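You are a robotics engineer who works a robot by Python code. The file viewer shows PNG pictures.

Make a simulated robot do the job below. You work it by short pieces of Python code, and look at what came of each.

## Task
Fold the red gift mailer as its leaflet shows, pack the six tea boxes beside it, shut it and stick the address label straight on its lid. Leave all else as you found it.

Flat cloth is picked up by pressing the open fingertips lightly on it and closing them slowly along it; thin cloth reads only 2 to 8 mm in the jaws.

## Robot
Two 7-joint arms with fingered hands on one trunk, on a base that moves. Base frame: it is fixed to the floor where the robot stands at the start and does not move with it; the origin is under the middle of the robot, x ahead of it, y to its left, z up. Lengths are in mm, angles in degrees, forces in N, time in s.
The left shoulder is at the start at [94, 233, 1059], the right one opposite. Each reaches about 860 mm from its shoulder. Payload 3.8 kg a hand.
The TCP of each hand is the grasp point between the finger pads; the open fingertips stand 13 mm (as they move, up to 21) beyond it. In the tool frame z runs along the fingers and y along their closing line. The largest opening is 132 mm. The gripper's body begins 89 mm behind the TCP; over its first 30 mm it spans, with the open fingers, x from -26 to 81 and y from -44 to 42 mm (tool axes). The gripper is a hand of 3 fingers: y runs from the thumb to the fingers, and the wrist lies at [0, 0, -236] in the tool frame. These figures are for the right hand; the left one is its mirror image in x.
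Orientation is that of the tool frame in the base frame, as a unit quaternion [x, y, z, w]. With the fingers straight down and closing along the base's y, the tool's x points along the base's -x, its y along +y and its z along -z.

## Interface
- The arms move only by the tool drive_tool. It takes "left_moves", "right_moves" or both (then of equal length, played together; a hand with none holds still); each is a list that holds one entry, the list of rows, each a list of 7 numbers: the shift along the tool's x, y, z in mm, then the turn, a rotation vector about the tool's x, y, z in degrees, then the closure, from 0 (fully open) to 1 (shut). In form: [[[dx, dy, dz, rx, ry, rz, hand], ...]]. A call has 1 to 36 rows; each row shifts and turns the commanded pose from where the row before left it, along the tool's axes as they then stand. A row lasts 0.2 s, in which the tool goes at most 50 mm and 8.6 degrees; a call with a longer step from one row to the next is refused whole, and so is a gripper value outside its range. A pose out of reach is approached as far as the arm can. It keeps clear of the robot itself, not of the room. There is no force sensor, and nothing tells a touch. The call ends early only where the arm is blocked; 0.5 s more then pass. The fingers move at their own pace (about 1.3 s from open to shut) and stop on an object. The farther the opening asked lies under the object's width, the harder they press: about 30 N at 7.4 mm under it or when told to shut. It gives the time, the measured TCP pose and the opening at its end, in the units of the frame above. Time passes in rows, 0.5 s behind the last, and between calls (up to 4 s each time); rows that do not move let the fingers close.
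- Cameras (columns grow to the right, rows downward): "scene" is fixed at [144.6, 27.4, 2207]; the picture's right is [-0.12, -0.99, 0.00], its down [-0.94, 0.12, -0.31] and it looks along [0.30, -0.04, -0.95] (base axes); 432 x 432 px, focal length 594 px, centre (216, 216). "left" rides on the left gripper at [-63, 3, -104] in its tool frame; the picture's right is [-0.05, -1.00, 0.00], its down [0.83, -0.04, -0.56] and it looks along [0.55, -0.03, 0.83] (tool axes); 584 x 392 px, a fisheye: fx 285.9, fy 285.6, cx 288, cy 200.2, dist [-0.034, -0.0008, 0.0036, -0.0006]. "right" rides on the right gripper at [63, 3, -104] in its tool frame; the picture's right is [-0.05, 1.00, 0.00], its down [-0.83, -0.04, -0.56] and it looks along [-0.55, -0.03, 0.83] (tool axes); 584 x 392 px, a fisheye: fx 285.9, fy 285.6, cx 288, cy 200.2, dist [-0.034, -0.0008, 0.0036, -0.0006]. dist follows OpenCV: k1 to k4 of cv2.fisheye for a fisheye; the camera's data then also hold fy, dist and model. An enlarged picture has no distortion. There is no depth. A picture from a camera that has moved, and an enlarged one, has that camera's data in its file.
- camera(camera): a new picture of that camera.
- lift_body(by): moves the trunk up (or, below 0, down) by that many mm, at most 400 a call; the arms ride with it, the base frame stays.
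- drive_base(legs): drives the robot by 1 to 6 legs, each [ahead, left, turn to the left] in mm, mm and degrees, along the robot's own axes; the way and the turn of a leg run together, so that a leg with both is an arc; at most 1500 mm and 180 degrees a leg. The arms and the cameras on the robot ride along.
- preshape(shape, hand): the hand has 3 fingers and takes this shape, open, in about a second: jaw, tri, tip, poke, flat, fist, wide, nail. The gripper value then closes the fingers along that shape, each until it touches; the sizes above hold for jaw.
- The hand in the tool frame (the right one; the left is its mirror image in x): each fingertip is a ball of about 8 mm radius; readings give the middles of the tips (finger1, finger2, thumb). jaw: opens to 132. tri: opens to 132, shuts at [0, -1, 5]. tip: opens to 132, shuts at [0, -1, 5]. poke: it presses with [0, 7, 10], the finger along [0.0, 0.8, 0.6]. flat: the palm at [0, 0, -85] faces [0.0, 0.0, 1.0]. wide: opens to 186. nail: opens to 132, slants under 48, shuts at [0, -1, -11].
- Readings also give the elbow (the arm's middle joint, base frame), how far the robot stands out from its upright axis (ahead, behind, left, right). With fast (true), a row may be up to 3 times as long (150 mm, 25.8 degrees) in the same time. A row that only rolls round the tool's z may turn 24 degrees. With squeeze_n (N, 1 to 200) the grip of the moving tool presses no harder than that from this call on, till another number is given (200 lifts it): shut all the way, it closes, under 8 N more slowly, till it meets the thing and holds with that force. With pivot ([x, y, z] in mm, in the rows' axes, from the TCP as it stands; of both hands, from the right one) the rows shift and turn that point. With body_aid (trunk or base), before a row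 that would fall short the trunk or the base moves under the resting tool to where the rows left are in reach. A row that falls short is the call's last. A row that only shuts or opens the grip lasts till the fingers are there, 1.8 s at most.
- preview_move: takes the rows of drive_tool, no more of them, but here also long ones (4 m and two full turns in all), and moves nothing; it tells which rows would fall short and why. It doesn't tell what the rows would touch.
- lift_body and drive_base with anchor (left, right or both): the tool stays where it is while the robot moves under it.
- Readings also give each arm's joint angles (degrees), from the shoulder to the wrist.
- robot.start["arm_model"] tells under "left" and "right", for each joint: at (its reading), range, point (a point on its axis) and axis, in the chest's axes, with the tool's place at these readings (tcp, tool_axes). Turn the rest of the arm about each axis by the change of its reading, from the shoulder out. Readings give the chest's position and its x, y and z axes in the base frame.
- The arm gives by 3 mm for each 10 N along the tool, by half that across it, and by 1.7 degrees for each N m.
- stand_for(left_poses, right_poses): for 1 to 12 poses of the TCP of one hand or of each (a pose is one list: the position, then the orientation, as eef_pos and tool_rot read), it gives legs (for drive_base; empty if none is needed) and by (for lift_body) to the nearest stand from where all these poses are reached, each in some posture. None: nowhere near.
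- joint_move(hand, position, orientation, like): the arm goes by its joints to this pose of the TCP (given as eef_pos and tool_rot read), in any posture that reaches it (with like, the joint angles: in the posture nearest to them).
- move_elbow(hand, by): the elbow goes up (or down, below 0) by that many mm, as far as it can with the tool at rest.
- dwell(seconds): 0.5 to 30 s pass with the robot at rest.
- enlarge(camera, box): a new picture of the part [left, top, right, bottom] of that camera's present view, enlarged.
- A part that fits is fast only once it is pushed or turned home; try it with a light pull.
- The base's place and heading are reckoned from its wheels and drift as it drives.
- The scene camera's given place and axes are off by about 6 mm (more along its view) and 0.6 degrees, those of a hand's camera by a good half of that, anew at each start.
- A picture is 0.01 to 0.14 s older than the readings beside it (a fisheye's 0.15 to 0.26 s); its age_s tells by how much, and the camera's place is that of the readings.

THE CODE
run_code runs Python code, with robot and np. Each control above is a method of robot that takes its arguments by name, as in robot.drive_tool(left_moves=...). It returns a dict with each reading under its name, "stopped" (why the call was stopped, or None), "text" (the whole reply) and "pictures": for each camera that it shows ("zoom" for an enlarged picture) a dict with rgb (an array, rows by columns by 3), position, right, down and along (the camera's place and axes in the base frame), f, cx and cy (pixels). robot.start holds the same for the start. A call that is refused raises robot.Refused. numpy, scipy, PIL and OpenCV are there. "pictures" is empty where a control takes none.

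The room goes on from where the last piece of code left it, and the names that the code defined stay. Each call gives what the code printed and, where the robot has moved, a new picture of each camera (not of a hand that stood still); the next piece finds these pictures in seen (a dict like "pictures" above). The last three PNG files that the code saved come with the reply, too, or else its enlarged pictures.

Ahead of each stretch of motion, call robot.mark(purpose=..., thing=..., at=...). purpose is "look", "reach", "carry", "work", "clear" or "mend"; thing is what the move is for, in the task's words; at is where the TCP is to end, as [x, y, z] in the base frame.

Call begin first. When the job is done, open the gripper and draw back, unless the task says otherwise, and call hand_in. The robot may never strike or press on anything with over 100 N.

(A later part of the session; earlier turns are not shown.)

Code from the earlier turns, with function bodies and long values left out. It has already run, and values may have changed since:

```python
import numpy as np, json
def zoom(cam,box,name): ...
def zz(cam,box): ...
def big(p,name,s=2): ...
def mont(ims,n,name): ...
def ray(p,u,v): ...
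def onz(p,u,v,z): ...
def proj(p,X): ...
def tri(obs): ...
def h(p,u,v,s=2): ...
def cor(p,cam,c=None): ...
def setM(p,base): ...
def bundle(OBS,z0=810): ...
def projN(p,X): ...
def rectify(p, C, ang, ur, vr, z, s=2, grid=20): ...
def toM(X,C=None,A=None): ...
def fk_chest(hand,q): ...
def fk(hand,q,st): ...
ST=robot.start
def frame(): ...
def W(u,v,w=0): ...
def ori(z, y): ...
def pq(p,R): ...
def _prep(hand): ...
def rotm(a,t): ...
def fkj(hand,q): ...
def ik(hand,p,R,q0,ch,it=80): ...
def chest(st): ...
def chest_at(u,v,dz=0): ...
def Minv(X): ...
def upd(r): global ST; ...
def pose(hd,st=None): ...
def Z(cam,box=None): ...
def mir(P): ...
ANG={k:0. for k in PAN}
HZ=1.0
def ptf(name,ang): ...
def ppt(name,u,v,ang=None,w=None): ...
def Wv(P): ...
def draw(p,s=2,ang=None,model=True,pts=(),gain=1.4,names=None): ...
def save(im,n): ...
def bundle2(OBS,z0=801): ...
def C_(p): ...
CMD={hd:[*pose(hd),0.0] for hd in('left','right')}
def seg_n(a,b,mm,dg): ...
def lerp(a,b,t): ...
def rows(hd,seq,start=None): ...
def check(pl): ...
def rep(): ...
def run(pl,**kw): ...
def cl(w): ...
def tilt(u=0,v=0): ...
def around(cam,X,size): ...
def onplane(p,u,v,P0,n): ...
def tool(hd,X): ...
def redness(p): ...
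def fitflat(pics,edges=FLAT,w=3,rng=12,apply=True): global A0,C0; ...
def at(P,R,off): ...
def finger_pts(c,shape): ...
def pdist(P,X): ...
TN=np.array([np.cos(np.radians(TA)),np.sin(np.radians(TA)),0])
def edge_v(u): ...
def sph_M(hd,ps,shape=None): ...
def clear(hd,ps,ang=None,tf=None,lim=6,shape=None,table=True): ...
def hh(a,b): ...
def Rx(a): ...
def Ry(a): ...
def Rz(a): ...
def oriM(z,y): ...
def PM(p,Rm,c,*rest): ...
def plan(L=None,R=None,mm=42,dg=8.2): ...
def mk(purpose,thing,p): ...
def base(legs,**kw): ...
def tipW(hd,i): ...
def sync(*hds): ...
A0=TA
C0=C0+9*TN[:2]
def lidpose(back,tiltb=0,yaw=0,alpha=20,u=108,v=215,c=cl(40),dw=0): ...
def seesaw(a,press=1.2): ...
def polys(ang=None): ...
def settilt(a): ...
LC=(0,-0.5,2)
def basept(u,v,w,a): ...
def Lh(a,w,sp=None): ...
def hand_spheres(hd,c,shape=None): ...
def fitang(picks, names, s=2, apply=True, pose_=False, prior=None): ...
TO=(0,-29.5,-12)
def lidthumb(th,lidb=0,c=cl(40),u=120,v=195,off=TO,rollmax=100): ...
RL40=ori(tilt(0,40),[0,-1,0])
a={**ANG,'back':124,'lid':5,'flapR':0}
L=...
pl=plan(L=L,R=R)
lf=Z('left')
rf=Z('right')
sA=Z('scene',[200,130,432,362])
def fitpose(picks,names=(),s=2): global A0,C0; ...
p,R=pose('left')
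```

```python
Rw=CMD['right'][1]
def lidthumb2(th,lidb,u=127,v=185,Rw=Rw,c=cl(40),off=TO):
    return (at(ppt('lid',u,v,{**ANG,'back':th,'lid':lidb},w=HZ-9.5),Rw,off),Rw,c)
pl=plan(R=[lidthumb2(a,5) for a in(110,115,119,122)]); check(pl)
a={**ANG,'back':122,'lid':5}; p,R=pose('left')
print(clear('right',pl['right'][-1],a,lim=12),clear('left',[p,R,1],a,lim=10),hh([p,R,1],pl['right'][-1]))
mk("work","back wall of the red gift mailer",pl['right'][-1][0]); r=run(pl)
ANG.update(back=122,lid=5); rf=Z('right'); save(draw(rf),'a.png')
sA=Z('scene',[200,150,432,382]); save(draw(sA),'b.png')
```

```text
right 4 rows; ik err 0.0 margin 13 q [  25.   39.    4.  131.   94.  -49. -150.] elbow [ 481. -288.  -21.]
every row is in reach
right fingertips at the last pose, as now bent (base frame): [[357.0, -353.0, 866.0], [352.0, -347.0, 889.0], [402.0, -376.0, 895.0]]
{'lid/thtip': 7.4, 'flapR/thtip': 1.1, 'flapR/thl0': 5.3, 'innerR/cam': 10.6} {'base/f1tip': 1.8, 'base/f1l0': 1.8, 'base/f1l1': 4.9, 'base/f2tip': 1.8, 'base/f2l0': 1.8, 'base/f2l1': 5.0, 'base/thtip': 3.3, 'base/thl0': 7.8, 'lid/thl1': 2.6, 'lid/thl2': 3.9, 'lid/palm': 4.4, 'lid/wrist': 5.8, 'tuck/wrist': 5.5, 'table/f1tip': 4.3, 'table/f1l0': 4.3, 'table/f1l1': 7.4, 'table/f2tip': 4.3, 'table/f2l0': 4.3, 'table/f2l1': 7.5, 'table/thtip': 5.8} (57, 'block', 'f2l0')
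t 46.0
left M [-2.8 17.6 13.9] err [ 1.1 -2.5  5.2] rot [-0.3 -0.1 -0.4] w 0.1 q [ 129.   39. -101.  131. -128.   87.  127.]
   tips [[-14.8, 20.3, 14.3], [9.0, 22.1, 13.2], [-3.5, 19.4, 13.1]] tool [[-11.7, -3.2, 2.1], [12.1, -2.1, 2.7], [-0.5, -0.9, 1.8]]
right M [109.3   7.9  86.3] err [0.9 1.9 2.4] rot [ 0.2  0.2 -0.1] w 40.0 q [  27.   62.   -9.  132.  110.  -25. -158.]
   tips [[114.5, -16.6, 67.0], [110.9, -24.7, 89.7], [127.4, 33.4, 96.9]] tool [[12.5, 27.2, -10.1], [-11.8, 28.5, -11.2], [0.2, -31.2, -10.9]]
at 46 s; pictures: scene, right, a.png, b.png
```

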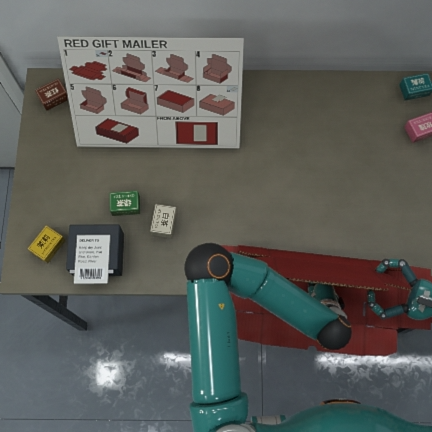

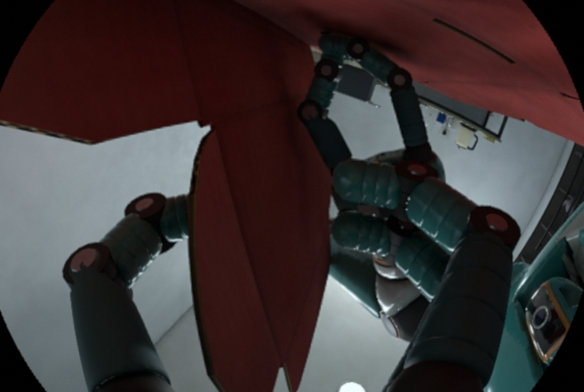

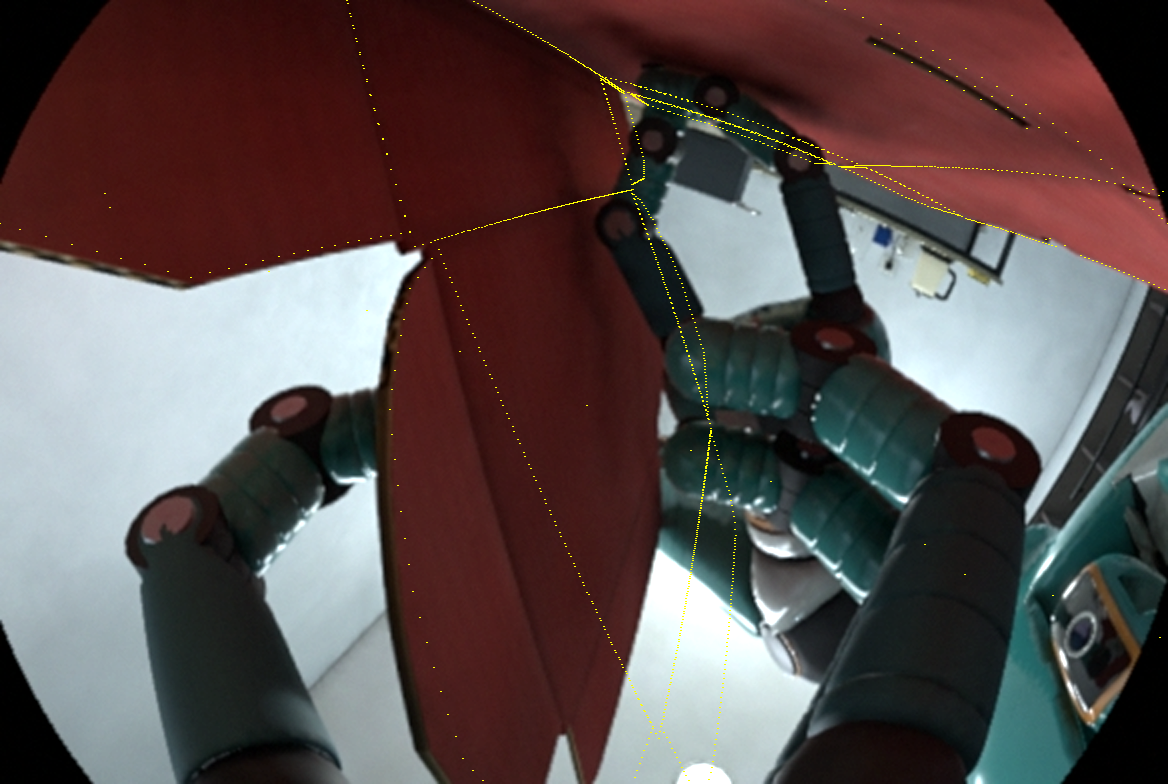

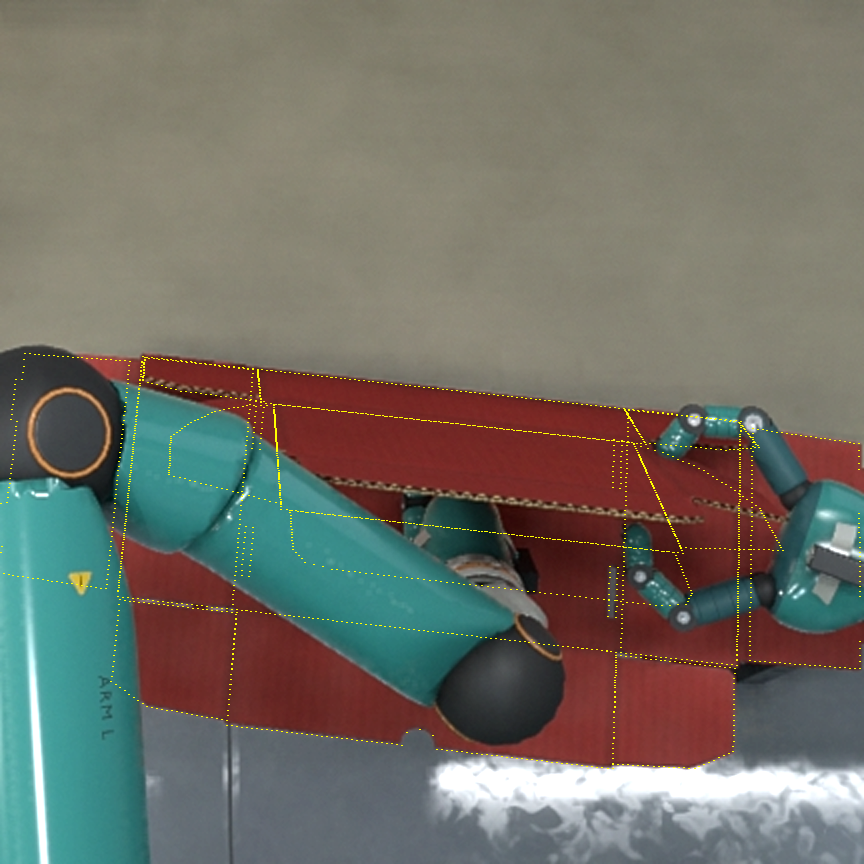

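```python
fitang([(sA,(146,380),'earBL',(-196,134)),(sA,(500,497),'tuck',(0,374)),(sA,(782,520),'flapR',(177,277)),(rf,(400,250),'back',(121,153)),(rf,(185,287),'earBR',(172,147)),(rf,(565,733),'lid',(113,307))],['back','lid','tuck','flapR'])
Rw2=lidpose(88,0,10)[1]
def mixR(a,b,t): return lerp([0*TN,a,0],[0*TN,b,0],t)[1]
pl=plan(R=[lidthumb2(a,0,Rw=mixR(Rw,Rw2,t)) for a,t in((112,.2),(102,.45),(93,.7),(85,.9),(78,1))]); 
mk("clear","back wall of the red gift mailer",pl['right'][-1][0]); r=run(pl)
ANG.update(back=86,lid=0,tuck=0,flapR=0); rf=Z('right'); save(draw(rf),'a.png')
sA=Z('scene',[200,150,432,382]); save(draw(sA),'b.png')
```

```text
{'back': np.float64(120.3), 'lid': np.float64(-4.3), 'tuck': np.float64(-4.4), 'flapR': np.float64(12.0)} [] res [2.7 4.3 2.1 0.9 0.7 0.5]
t 47.6
left M [-2.6 17.3 13.6] err [ 1.3 -2.9  4.9] rot [-0.5 -0.2 -0.4] w 0.1 q [ 129.   39. -101.  131. -128.   87.  127.]
   tips [[-14.6, 20.0, 14.0], [8.2, 21.7, 13.6], [-3.8, 18.3, 12.4]] tool [[-11.7, -3.2, 2.1], [11.2, -2.6, 2.2], [-1.1, -0.1, 1.7]]
right M [104.9  85.9 100.8] err [-1.1 -1.5  2. ] rot [-0.2  0.1  0. ] w 38.9 q [  44.   69.  -20.  121.  110.  -23. -133.]
   tips [[107.3, 56.4, 89.6], [103.6, 55.7, 113.7], [126.1, 109.5, 103.7]] tool [[12.5, 27.2, -10.1], [-11.8, 28.5, -11.2], [-0.1, -29.4, -12.2]]
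at 48 s; pictures: scene, right, a.png, b.png
```

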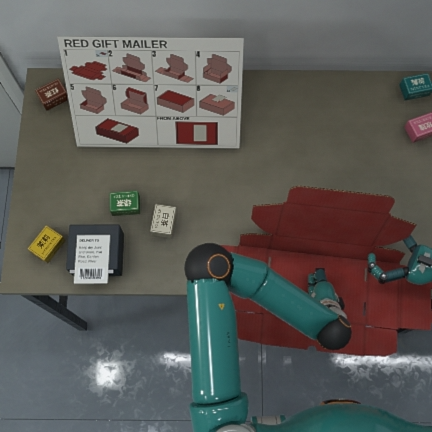

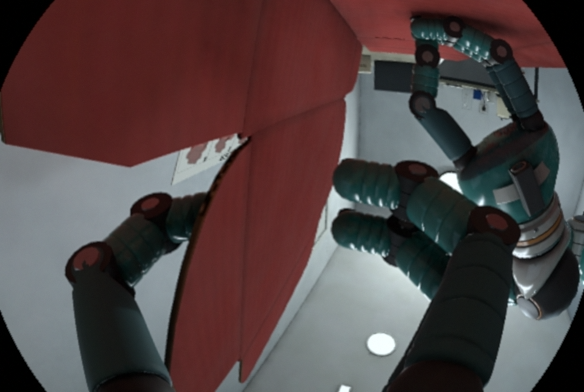

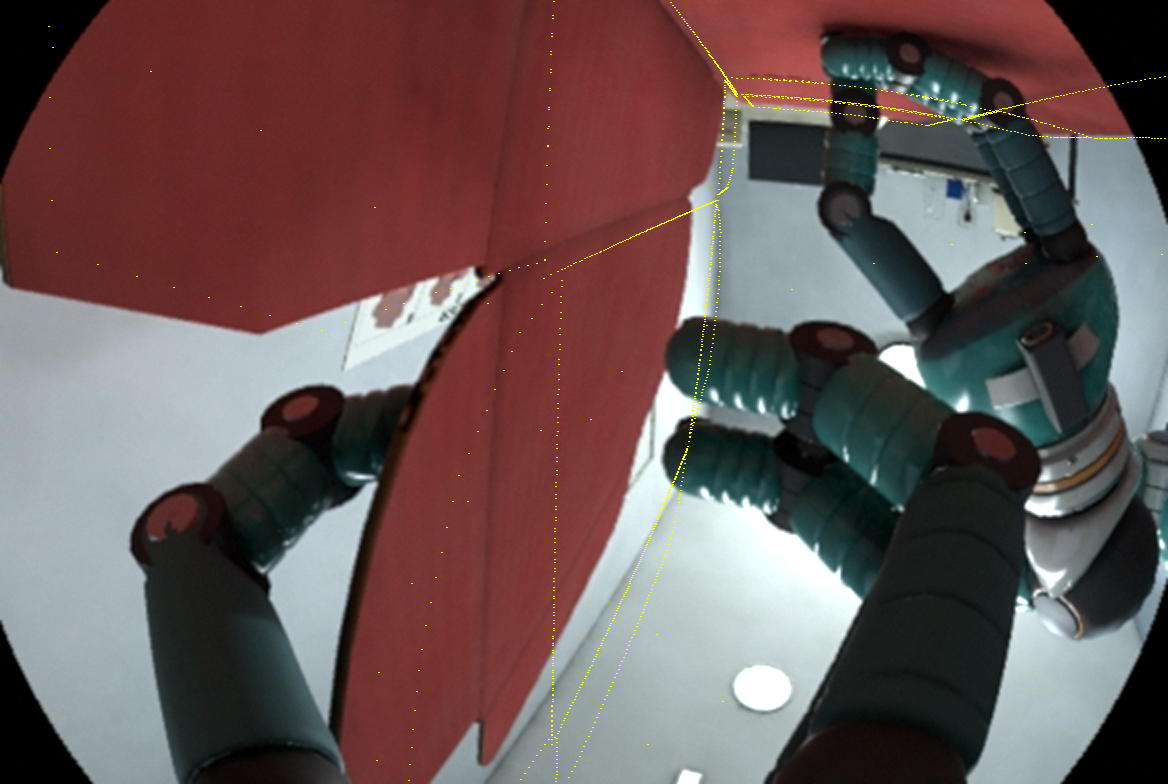

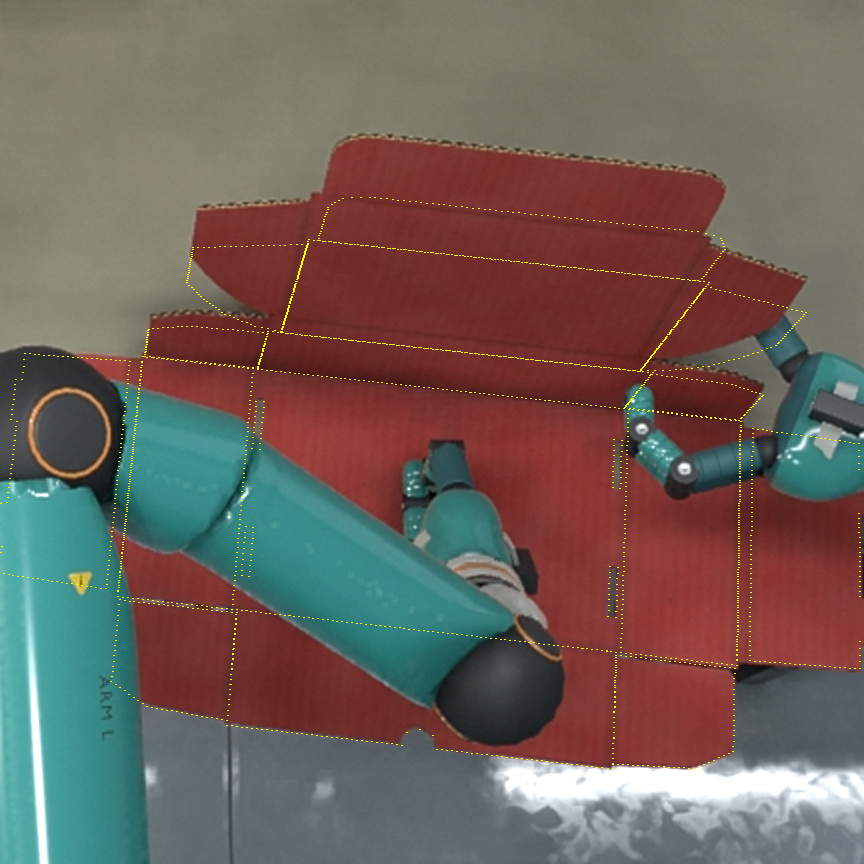

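```python
R=[lidthumb2(a,0,u=135,v=195,Rw=lidpose(b,0,8,alpha=12)[1],c=cl(75),off=(0,-46,3)) for a,b in((68,80),(58,70),(50,62))]
pl=plan(R=R); check(pl)
mk("clear","back wall of the red gift mailer",pl['right'][-1][0]); r=run(pl)
ANG.update(back=65,lid=0,tuck=0,flapR=0); rf=Z('right'); save(draw(rf),'a.png')
sA=Z('scene',[200,130,432,362]); save(draw(sA),'b.png')
```

```text
right 5 rows; ik err 0.0 margin 27 q [  50.   46.    0.  102.  109.  -66. -115.] elbow [ 470. -157.   34.]
every row is in reach
right fingertips at the last pose, as now bent (base frame): [[459.0, -398.0, 909.0], [470.0, -397.0, 930.0], [510.0, -421.0, 894.0]]
t 49.1
left M [-2.6 17.4 13.7] err [ 1.3 -2.8  5. ] rot [-0.3 -0.2 -0.3] w 0.1 q [ 129.   39. -101.  131. -128.   87.  127.]
   tips [[-14.6, 20.1, 14.1], [9.4, 23.1, 12.8], [-2.2, 18.8, 13.3]] tool [[-11.7, -3.2, 2.1], [12.5, -2.9, 3.6], [0.5, -0.8, 1.2]]
right M [127.6 119.2 105.8] err [-0.9 -1.2  2.2] rot [-0.1  0.1  0.5] w 75.1 q [  55.   66.  -19.  102.  131.  -48. -127.]
   tips [[115.2, 73.6, 113.5], [111.9, 86.0, 134.9], [133.2, 161.1, 84.6]] tool [[12.7, 45.9, 5.2], [-12.2, 45.0, 5.2], [-0.1, -47.1, 3.8]]
at 50 s; pictures: scene, right, a.png, b.png
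```

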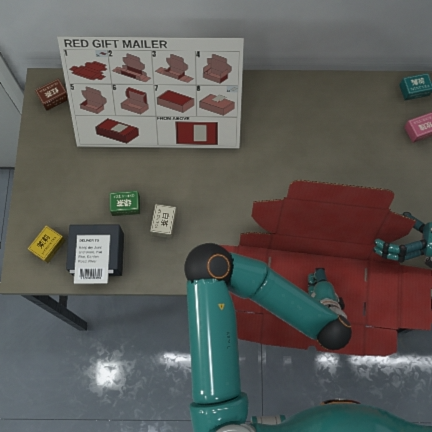

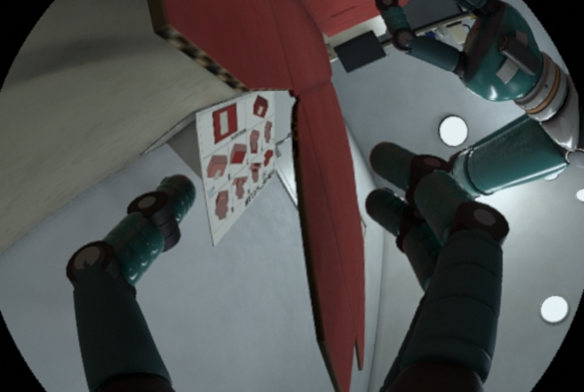

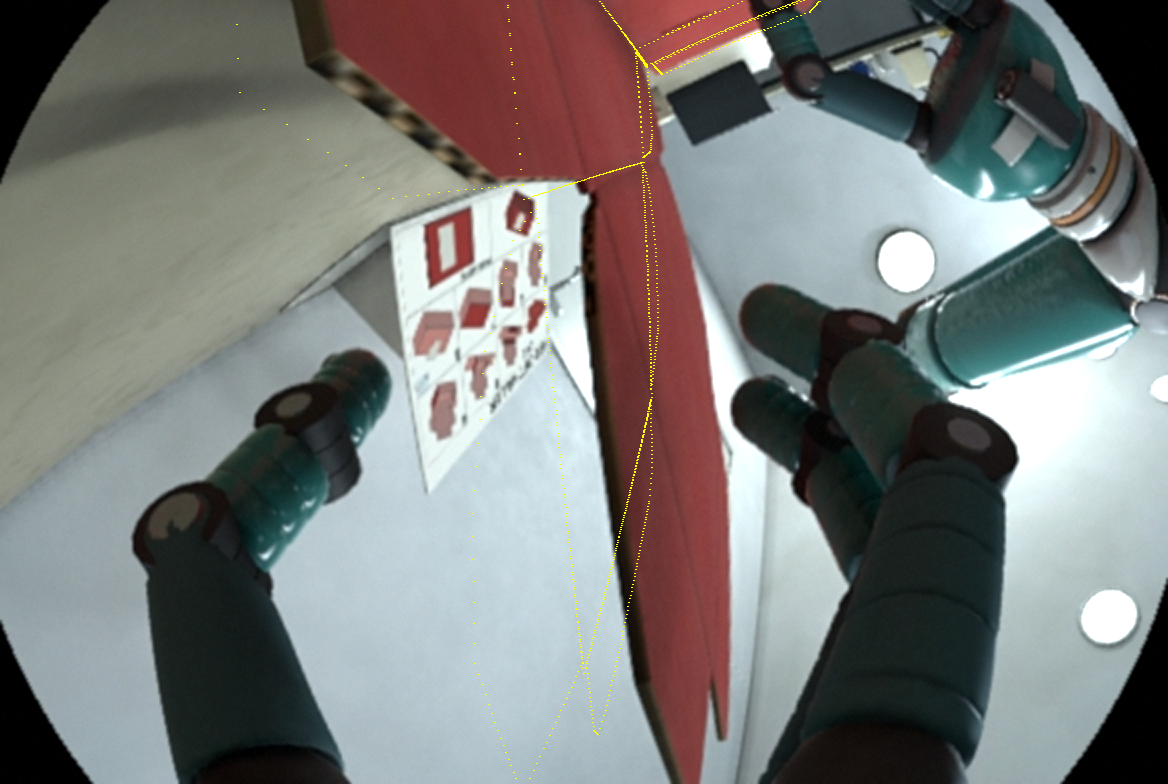

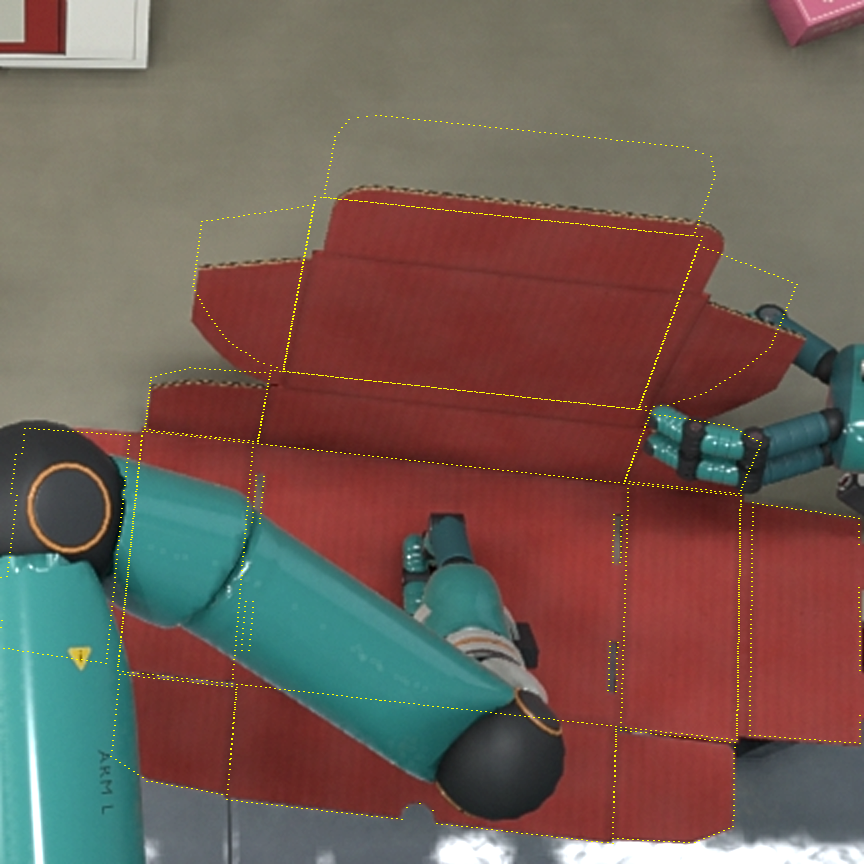

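```python
fitang([(sA,(313,251),'lid',(-113,307)),(sA,(710,294),'lid',(113,307)),(sA,(530,201),'tuck',(0,374)),(sA,(150,390),'earBL',(-196,134)),(sA,(199,267),'flapL',(-177,277)),(sA,(804,338),'flapR',(177,277)),(rf,(583,185),'back',(121,153)),(rf,(318,60),'earBR',(196,134))],['back','lid','tuck','flapR','earBR'])
```

```text
{'back': np.float64(75.3), 'lid': np.float64(0.7), 'tuck': np.float64(-2.1), 'flapR': np.float64(3.6), 'earBR': np.float64(-0.8)} [] res [0.6 2.2 1.7 1.1 1.5 0.8 1.  0.5]
at 50 s; pictures: none, as the robot has not moved
```

```python
ANG.update(tuck=0,earBR=0,lid=0)
def arm_clear(hd,ps,q,ang=None):
    q,e,m,pts=ik(hd,ps[0],ps[1],q,chest(ST),it=60); a,b=Minv(pts[3]),Minv(pts[5]); X=a+np.linspace(0,1,12)[:,None]*(b-a)
    d=min((pdist(P,X).min()-50,n) for n,P in polys(ang).items() if not n.startswith('slot'))
    return q,round(e,1),round(m),(round(d[0]),d[1])
FO=(0,28,-11)
def frontpose(th,tl,ln,u=75,r_=58,gap=9.5,c=cl(40),yaw=0):
    Rw=frame()@Rz(yaw)@oriM(tilt(-ln,tl),[0,-1,0]); P=ppt('front',u,-80-r_,{**ANG,'front':th},w=HZ-gap)
    return (at(P,Rw,FO),Rw,c)
print('shoulder',Minv(fk('right',ST['right_joint angles'],ST)[2][1]).round())
for ln,yaw in((0,0),(15,0),(15,20),(25,30)):
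  q=np.array([102,46,-68,135,80,-98,-66.])
  for th,tl,r_,g in((0,30,88,13),(0,30,66,13),(20,25,58,9.5),(60,12,56,9.5),(100,0,56,9.5)):
    ps=frontpose(th,tl,ln,r_=r_,gap=g,yaw=yaw); q,e,m,d=arm_clear('right',ps,q,{**ANG,'front':th}); print(ln,yaw,th,q.round(),e,m,clear('right',ps,{**ANG,'front':th},lim=4))
```

```text
shoulder [ 290. -330.  237.]
0 0 0 [  15.  -23.  -54.  144.  -62. -115. -168.] 11.3 0 {}
0 0 0 [  19.  -23.  -47.  144.  -57. -115. -172.] 15.2 0 {'front/f1tip': 3.5, 'front/f1l0': 2.9, 'front/f2tip': 3.5, 'front/f2l0': 2.9}
0 0 20 [  18.  -23.  -46.  144.  -56. -115. -172.] 45.4 0 {'front/f1tip': -0.0, 'front/f1l0': 0.9, 'front/f2tip': -0.0, 'front/f2l0': 0.9}
0 0 60 [  20.  -23.  -38.  144.  -48. -115. -172.] 112.0 0 {'front/f1tip': 0.0, 'front/f1l0': 3.2, 'front/f2tip': 0.0, 'front/f2l0': 3.2}
0 0 100 [  30.  -23.  -22.  134.  -37. -115. -172.] 164.2 0 {'front/f1tip': -0.0, 'front/f2tip': 0.0}
15 0 0 [  36.  -23.  -47.  144.  -60. -115.  172.] 207.7 0 {}
15 0 0 [  31.  -23.  -13.  144.  -26. -115.  172.] 121.7 0 {'front/f2tip': 0.4, 'front/f2l0': -0.2}
15 0 20 [  28.  -23.  -13.  144.  -24. -115.  172.] 122.2 0 {'front/f1tip': 2.9, 'front/f1l0': 3.8, 'front/f2tip': -2.9, 'front/f2l0': -2.1}
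15 0 60 [  23.  -23.  -30.  144.  -32. -115.  172.] 166.5 0 {'front/f1tip': 1.6, 'front/f2tip': -1.6, 'front/f2l0': 1.7}
15 0 100 [  30.  -23.   -4.  141.  -16. -115.  172.] 180.5 0 {'front/f1tip': -0.5, 'front/f2tip': 0.5}
15 20 0 [ -66.  147.  142.  144.   85. -115.  172.] 606.4 0 {}
15 20 0 [ -66.  147.  141.  144.   83. -115.  172.] 603.5 0 {'front/f2tip': 0.4, 'front/f2l0': 0.0}
15 20 20 [ -66.  147.  143.  144.   80. -115.  172.] 596.1 0 {'front/f1tip': 1.6, 'front/f1l0': 2.3, 'front/f1l1': 3.3, 'front/f2tip': -1.6, 'front/f2l0': -0.8}
15 20 60 [-66. 139. 117. 100. 109. -86. 172.] 346.2 0 {'front/f1tip': -1.9, 'front/f1l0': 0.9, 'front/f2tip': 1.9}
15 20 100 [-13. 147.  27. 126. 164. -27. 172.] 129.7 0 {'front/f1tip': -4.4, 'front/f1l0': -0.2}
25 30 0 [-66. 147. 147. 144. 164. 115.  59.] 886.3 0 {'front/thtip': 2.5}
25 30 0 [-66. 114. 146. 144. 164.  43. 109.] 900.7 0 {'front/f2tip': -1.6, 'front/f2l0': -1.7, 'front/thtip': 2.5}
25 30 20 [-66. 140. 141. 144. 159.  14. 172.] 694.6 0 {'front/f1tip': 2.9, 'front/f1l0': 3.4, 'front/f1l1': 0.5, 'front/f2tip': -2.9, 'front/f2l0': -2.4}
25 30 60 [-14. 147.  31. 135. 164. -14. 172.] 70.7 0 {'front/f1tip': -2.2, 'front/f1l0': 0.1, 'front/f2tip': 2.2}
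25 30 100 [-20. 147.  38. 122. 164. -34. 172.] 84.4 0 {'front/f1tip': -6.2, 'front/f1l0': -2.7}
at 50 s; pictures: none, as the robot has not moved
```

```python
def ik2(hd,ps,q): return ik(hd,ps[0],ps[1],q,chest(ST),it=40)
def sideR(roll,alpha=20,yaw=0):
    return frame()@Rx(roll)@Rz(yaw)@oriM([-np.cos(np.radians(alpha)),0,-np.sin(np.radians(alpha))],[0,0,1])
def fw(th,roll,u=128,r_=60,gap=9.5,c=cl(40),alpha=15,yaw=0):
    Rw=sideR(roll,alpha,yaw); return (at(ppt('front',u,-80-r_,{**ANG,'front':th},w=HZ-gap),Rw,TO),Rw,c)
cur=CMD['right']
RLu=ori(tilt(14,2),[0,-1,0])
out=(cur[0]+frame()@[95,-10,0],cur[1],cl(60))
R=[out,(W(240,-20,85),sideR(20,15),cl(40)),fw(0,-15,u=240,gap=24),fw(0,-15,gap=24),fw(0,-15)]+[fw(t,-15-t*0.6) for t in range(12,103,10)]
L=[(CMD['left'][0]+[0,0,16],None,None),(at((-55,20,22),RLu,LC),RLu,None),(at((-55,20,8.5),RLu,LC),RLu,None,6)]+[None]*(len(R)-3)
q=ST['right_joint angles']
for i,ps in enumerate(R):
    a={**ANG,'front':max(0,(i-5)*10+12) if i>4 else 0}; q,e,m,d=arm_clear('right',ps,q,a); print(i,q.round(),e,m,d,clear('right',ps,a,lim=6))
pl=plan(L=L,R=R); check(pl); print(clear('left',pl['left'][-1],{**ANG,'front':103},lim=20)); print(arm_clear('left',pl['left'][-1],ST['left_joint angles']))
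```

```text
0 [  42.   56.    8.   97.  122.  -72. -125.] 0.0 42 (181, 'innerR') {}
1 [ 16.  54.  23. 120. 125. -70. -81.] 0.0 24 (186, 'innerR') {}
2 [  0.  48.  17. 127. 123. -73. -62.] 0.0 17 (139, 'innerR') {}
3 [ 12.  45.  -3. 136. 104. -59. -46.] 0.0 8 (47, 'innerR') {'earFR/thl2': -5.5, 'earFR/palm': -1.6, 'innerR/block': 5.9}
4 [ 13.  45.  -1. 137. 104. -60. -43.] 0.0 7 (56, 'innerR') {'front/thtip': 2.3, 'earFR/thtip': 0.0, 'earFR/thl0': 3.8, 'earFR/thl2': -9.7}
5 [ 15.  46.  -0. 137. 107. -62. -35.] 0.0 7 (59, 'innerR') {'front/thtip': 2.3, 'earFR/thtip': 0.0, 'earFR/thl0': 3.9, 'earFR/thl2': -9.1}
6 [ 17.  46.   0. 136. 109. -63. -29.] 0.0 8 (62, 'innerR') {'front/thtip': 2.3, 'earFR/thtip': -0.0, 'earFR/thl0': 4.0, 'earFR/thl2': -8.6}
7 [ 20.  45.   1. 135. 111. -65. -22.] 0.0 9 (65, 'innerR') {'front/thtip': 2.3, 'earFR/thtip': 0.0, 'earFR/thl0': 4.0, 'earFR/thl2': -8.0}
8 [ 22.  45.   1. 133. 112. -67. -16.] 0.0 11 (67, 'innerR') {'front/thtip': 2.3, 'earFR/thtip': -0.0, 'earFR/thl0': 4.0, 'earFR/thl2': -7.5}
9 [ 24.  44.   2. 131. 114. -69. -10.] 0.0 13 (67, 'innerR') {'front/thtip': 2.3, 'earFR/thtip': 0.0, 'earFR/thl0': 4.0, 'earFR/thl2': -6.9}
10 [ 27.  43.   2. 129. 115. -71.  -5.] 0.0 15 (67, 'innerR') {'front/thtip': 2.3, 'earFR/thtip': 0.0, 'earFR/thl0': 3.9, 'earFR/thl2': -6.3}
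11 [ 29.  41.   2. 126. 117. -73.   0.] 0.0 18 (64, 'innerR') {'front/thtip': 2.3, 'earFR/thtip': 0.0, 'earFR/thl0': 3.9, 'earFR/thl2': -5.8}
12 [ 31.  40.   2. 123. 118. -74.   5.] 0.0 21 (61, 'innerR') {'front/thtip': 2.3, 'earFR/thtip': 0.0, 'earFR/thl0': 3.8, 'earFR/thl2': -5.2}
13 [ 32.  39.   2. 119. 119. -76.  10.] 0.0 25 (56, 'innerR') {'front/thtip': 2.3, 'earFR/thtip': 0.0, 'earFR/thl0': 3.7, 'earFR/thl2': -4.7}
14 [ 34.  37.   2. 116. 119. -78.  14.] 0.0 28 (50, 'innerR') {'front/thtip': 2.3, 'earFR/thtip': 0.0, 'earFR/thl0': 3.5, 'earFR/thl2': -4.2}
left 28 rows; ik err 0.0 margin 13 q [112.  63. -80. 114. -85.  69.  70.] elbow [-382. -113.  277.]
right 28 rows; ik err 0.0 margin 7 q [ 34.  39.   1. 116. 120. -76.  13.] elbow [ 466. -242.  -21.]
every row is in reach
left fingertips at the last pose, as now bent (base frame): [[438.0, -187.0, 804.0], [433.0, -210.0, 810.0], [433.0, -198.0, 808.0]]
right fingertips at the last pose, as now bent (base frame): [[368.0, -333.0, 890.0], [374.0, -334.0, 867.0], [281.0, -339.0, 857.0]]
{'base/f1tip': -4.9, 'base/f1l0': -1.5, 'base/f1l1': 15.6, 'base/f2tip': 0.9, 'base/f2l0': 4.3, 'base/thtip': -0.5, 'base/thl0': 3.2, 'table/f1tip': -2.4, 'table/f1l0': 1.0, 'table/f1l1': 18.1, 'table/f2tip': 3.4, 'table/f2l0': 6.8, 'table/thtip': 2.0, 'table/thl0': 5.7}
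(array([121.210914  ,  63.14451146, -91.42708016, 114.44197174,
       -80.86722646,  61.3564341 ,  69.42353605]), np.float64(0.0), 30, (77, 'lid'))
at 50 s; pictures: scene
```

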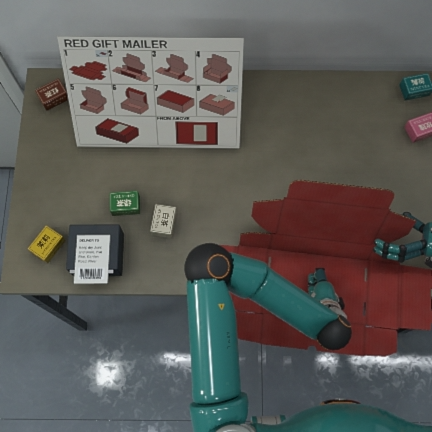

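```python
def fw(th,roll,u=127,r_=59,gap=9.5,c=cl(40),alpha=2,yaw=-9):
    Rw=sideR(roll,alpha,yaw); return (at(ppt('front',u,-80-r_,{**ANG,'front':th},w=HZ-gap),Rw,TO),Rw,c)
RLu=ori(tilt(14,2),[0,-1,0])
R=[out,(W(245,-30,80),sideR(20,15,-4),cl(40)),fw(0,-10,u=238,gap=26),fw(0,-10,gap=22),fw(0,-10)]+[fw(t,-10-t*0.68) for t in range(12,103,10)]
L=[(CMD['left'][0]+[0,0,16],None,None),(at((-55,20,26),RLu,LC),RLu,None),(at((-55,20,11),RLu,LC),RLu,None,6)]+[None]*(len(R)-3)
pl=plan(L=L,R=R); check(pl)
n0=len(pl['right'])-10
for i,ps in enumerate(pl['right']):
    a={**ANG,'front':(i-n0)*10+12 if i>=n0 else 0}; c_=clear('right',ps,a,lim=7); 
    if c_: print(i,c_)
print(min(hh(a,b) for a,b in zip(pl['left'],pl['right'])))
```

```text
left 27 rows; ik err 0.0 margin 13 q [112.  63. -80. 114. -85.  69.  70.] elbow [-382. -113.  279.]
right 27 rows; ik err 0.0 margin 3 q [ 26.  42.   4. 128. 109. -64.  26.] elbow [ 492. -282.  -14.]
every row is in reach
left fingertips at the last pose, as now bent (base frame): [[438.0, -188.0, 807.0], [433.0, -210.0, 813.0], [433.0, -198.0, 811.0]]
right fingertips at the last pose, as now bent (base frame): [[373.0, -348.0, 884.0], [377.0, -353.0, 861.0], [285.0, -334.0, 856.0]]
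9 {'innerR/thl0': 5.2, 'innerR/thl1': 1.8}
10 {'innerR/thtip': 5.1, 'innerR/thl0': -3.5, 'innerR/thl1': 0.3}
15 {'earFR/palm': 5.2}
16 {'front/thtip': 1.7, 'front/thl0': 6.8, 'earFR/thtip': 0.0, 'earFR/thl0': 4.5, 'earFR/thl2': 5.1, 'earFR/palm': 5.5}
17 {'front/thtip': 1.7, 'front/thl0': 6.8, 'earFR/thtip': -0.0, 'earFR/thl0': 4.6, 'earFR/thl2': 5.6, 'earFR/palm': 5.9}
18 {'front/thtip': 1.7, 'front/thl0': 6.9, 'earFR/thtip': 0.0, 'earFR/thl0': 4.6, 'earFR/thl2': 6.0, 'earFR/palm': 6.2}
19 {'front/thtip': 1.7, 'front/thl0': 6.9, 'earFR/thtip': 0.0, 'earFR/thl0': 4.7, 'earFR/thl2': 6.3, 'earFR/palm': 6.6}
20 {'front/thtip': 1.7, 'front/thl0': 6.9, 'earFR/thtip': -0.0, 'earFR/thl0': 4.7, 'earFR/thl2': 6.7, 'earFR/palm': 6.9}
21 {'front/thtip': 1.7, 'front/thl0': 6.9, 'earFR/thtip': 0.0, 'earFR/thl0': 4.7}
22 {'front/thtip': 1.7, 'front/thl0': 6.9, 'earFR/thtip': 0.0, 'earFR/thl0': 4.7}
23 {'front/thtip': 1.7, 'front/thl0': 6.9, 'earFR/thtip': 0.0, 'earFR/thl0': 4.6}
24 {'front/thtip': 1.7, 'front/thl0': 6.8, 'earFR/thtip': 0.0, 'earFR/thl0': 4.6}
25 {'front/thtip': 1.7, 'front/thl0': 6.8, 'earFR/thtip': 0.0, 'earFR/thl0': 4.5}
26 {'front/thtip': 1.7, 'front/thl0': 6.7, 'earFR/thtip': -0.0, 'earFR/thl0': 4.4}
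(135, 'block', 'f1tip')
at 50 s; pictures: scene
```

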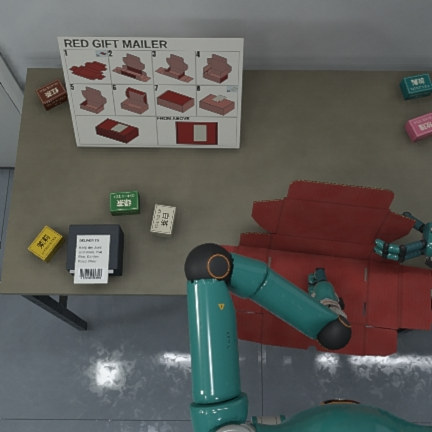

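```python
R=[out,(W(245,-95,75),sideR(15,12,-5),cl(40)),fw(0,-10,u=238,gap=26)]
pl=plan(L=L[:3],R=R); print([c_ for c_ in (clear('right',ps,lim=7) for ps in pl['right']) if c_])
mk("reach","front wall of the red gift mailer",pl['right'][-1][0]); r=run(pl); sync('right')
rf=Z('right'); save(draw(rf),'a.png')
sA=Z('scene',[200,150,432,382]); save(draw(sA),'b.png')
```

```text
[]
t 52.9
left M [-54.8  18.4  17.7] err [ 0.7 -1.   4.8] rot [ 0.  -0.  -0.1] w 0.1 q [123.  63. -93. 115. -80.  60.  69.]
   tips [[-66.2, 20.2, 13.3], [-42.6, 19.5, 17.3], [-54.5, 17.3, 16.2]] tool [[-12.1, -1.7, 1.6], [11.7, -1.0, 3.4], [-0.1, 1.2, 1.5]]
right M [ 223.6 -131.9    1.9] err [-1.5  0.1 -1.4] rot [ 0.1  0.2 -0. ] w 38.6 q [-12.  55.   9. 126. 142. -54. -92.]
   tips [[231.9, -139.4, 32.3], [235.4, -117.1, 27.0], [237.1, -138.5, -25.5]] tool [[11.3, 28.3, -11.0], [-11.9, 27.0, -10.9], [-0.3, -28.5, -12.7]]
at 54 s; pictures: scene, right, left, a.png, b.png
```

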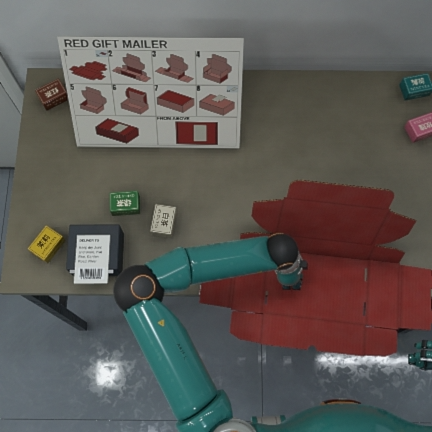

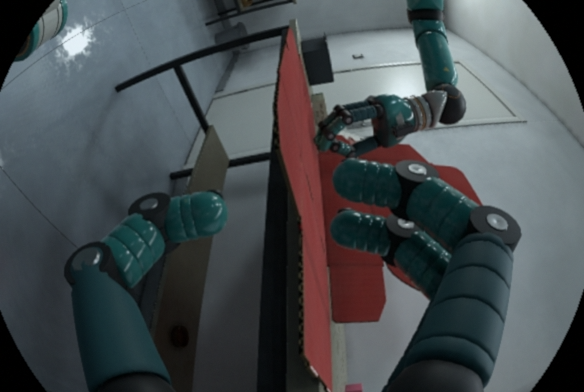

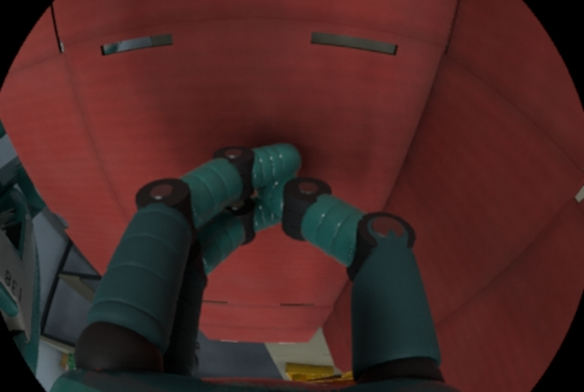

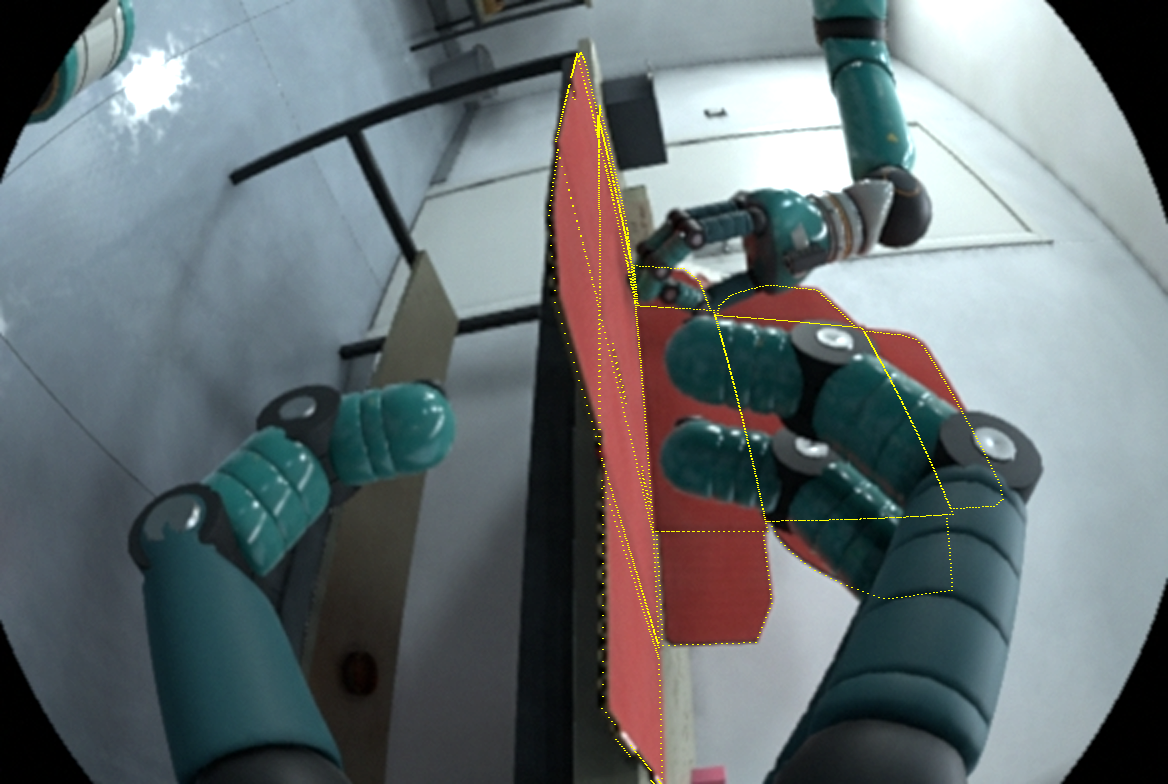

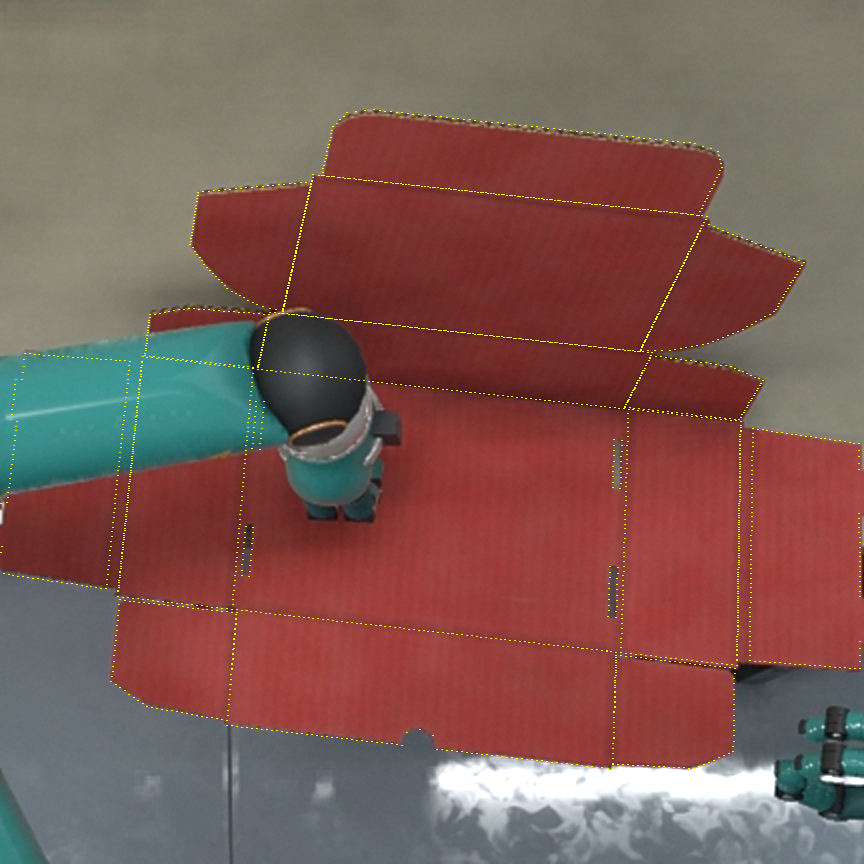

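```python
R=[fw(0,-10,gap=22)+(32,),fw(0,-10)+(12,)]+[fw(t,-10-t*0.68) for t in range(12,103,10)]+[fw(88,-80,u=140),fw(72,-82,u=160,r_=52,gap=12)]
pl=plan(R=R)
mk("work","front wall of the red gift mailer",fw(102,-79)[0]); r=run(pl)
ANG['front']=78; rf=Z('right'); save(draw(rf),'a.png')
sA=Z('scene',[200,150,432,382]); save(draw(sA),'b.png')
```

```text
t 59.1
left M [-55.1  19.1  16.4] err [ 0.4 -0.3  3.5] rot [ 0.3 -0.1 -0. ] w 0.1 q [123.  63. -93. 115. -80.  60.  69.]
   tips [[-66.6, 22.3, 12.5], [-42.7, 20.7, 17.0], [-54.8, 18.0, 14.9]] tool [[-12.1, -3.1, 1.1], [12.1, -1.5, 2.5], [-0.1, 1.2, 1.5]]
right M [148.2 -77.4  49.8] err [1.1 1.1 1. ] rot [-0.1  0.   0.2] w 38.7 q [ 16.  72.  -7. 129. 142. -42.  -3.]
   tips [[156.2, -50.7, 66.3], [159.8, -48.8, 43.4], [161.9, -105.3, 47.8]] tool [[11.3, 28.3, -11.0], [-11.9, 27.0, -10.9], [-0.3, -28.5, -12.7]]
at 61 s; pictures: scene, right, a.png, b.png
```

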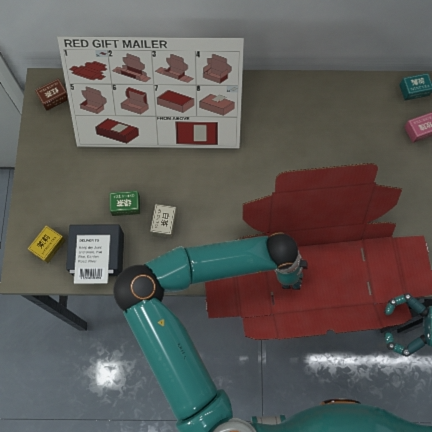

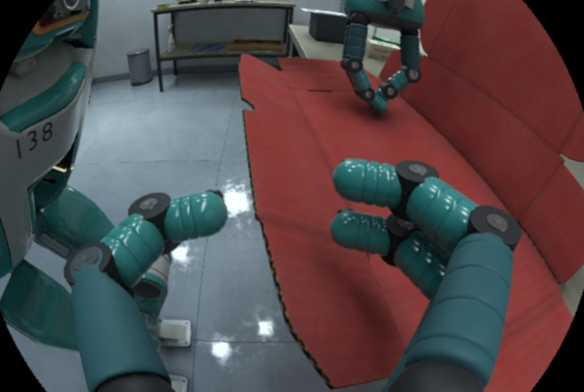

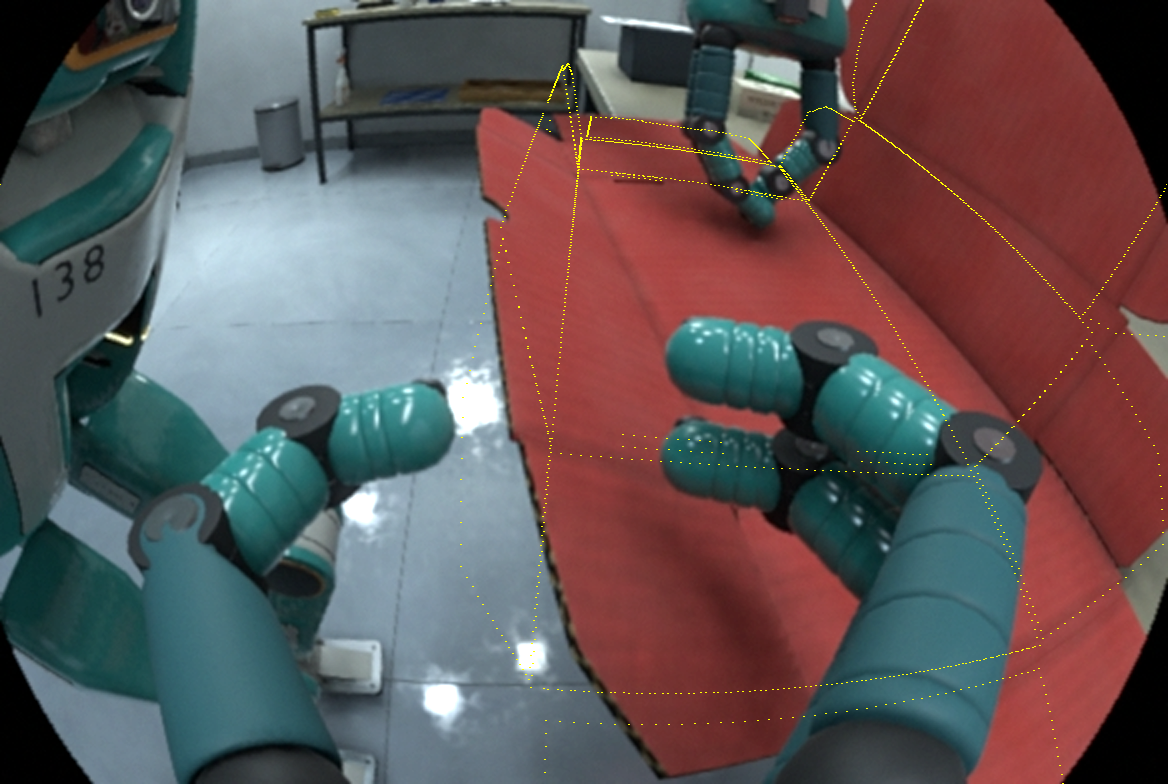

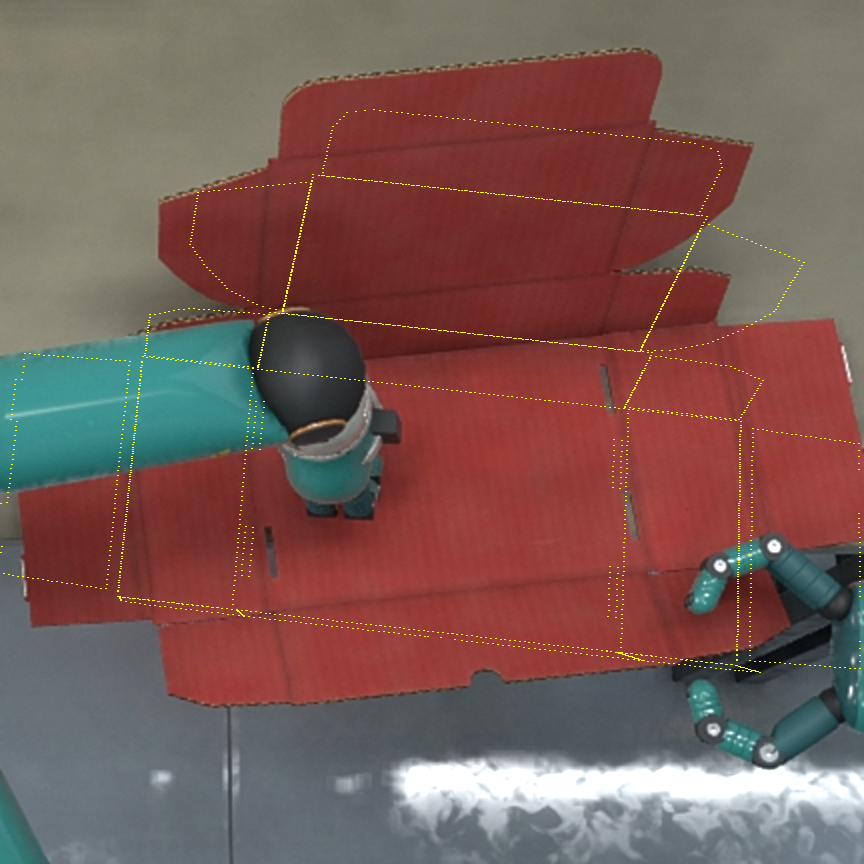

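```python
ANG['front']=30; A0+=13; 
fitpose([(sA,(607,388),'base',(117.5,42)),(sA,(632,516),'base',(117.5,-42)),(sA,(271,551),'base',(-117.5,-42)),(sA,(32,626),'innerL',(-275,-73.5)),(sA,(834,319),'innerR',(275,73.5)),(sA,(486,671),'front',(0,-142)),(sA,(291,704),'front',(-121,-153)),(sA,(167,693),'earFL',(-196,-134)),(sA,(790,624),'earFR',(196,-134)),
 (sA,(269,159),'lid',(-113,307)),(sA,(655,122),'lid',(113,307)),(sA,(730,275),'earBR',(196,134)),(sA,(752,145),'flapR',(177,277)),(rf,(487,221),'front',(11,-153)),(rf,(660,775),'earFR',(196,-134)),(rf,(513,438),'front',(121,-153))],['back','lid','front','earFR'])
save(draw(rf),'a.png'); save(draw(sA),'b.png'); rep(); print([round(edge_v(u)) for u in(-275,-124,0,124,200,275)])
```

```text
{'back': np.float64(71.3), 'lid': np.float64(1.9), 'front': np.float64(30.1), 'earFR': np.float64(0.8)} [10.  23.9 -0.6] res [0.8 1.4 0.5 0.6 1.9 1.9 1.4 1.  0.4 0.7 0.8 0.3 1.2 1.  0.4 0.7]
C0 [ 426.5 -257.2] A0 -0.68 edge [-20.8 -48.1 -75.4]
left M [-59.4   6.4  16.4] err [ 0.3 -0.4  3.5] rot [ 0.2 -0.1 -0. ] w 0.1 q [123.  63. -93. 115. -80.  60.  69.]
   tips [[-70.0, 12.0, 12.5], [-47.0, 5.3, 17.0], [-59.4, 5.3, 14.9]] tool [[-12.1, -3.1, 1.1], [12.1, -1.5, 2.5], [-0.1, 1.2, 1.5]]
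right M [ 118.5 -131.3   49.8] err [1.3 0.8 1. ] rot [-0.1  0.1  0.2] w 38.7 q [ 16.  72.  -7. 129. 142. -42.  -3.]
   tips [[132.1, -106.9, 66.3], [136.0, -105.9, 43.4], [125.9, -161.5, 47.8]] tool [[11.3, 28.3, -11.0], [-11.9, 27.0, -10.9], [-0.3, -28.5, -12.7]]
[-17, -34, -48, -62, -71, -79]
at 61 s; pictures: a.png, b.png
```

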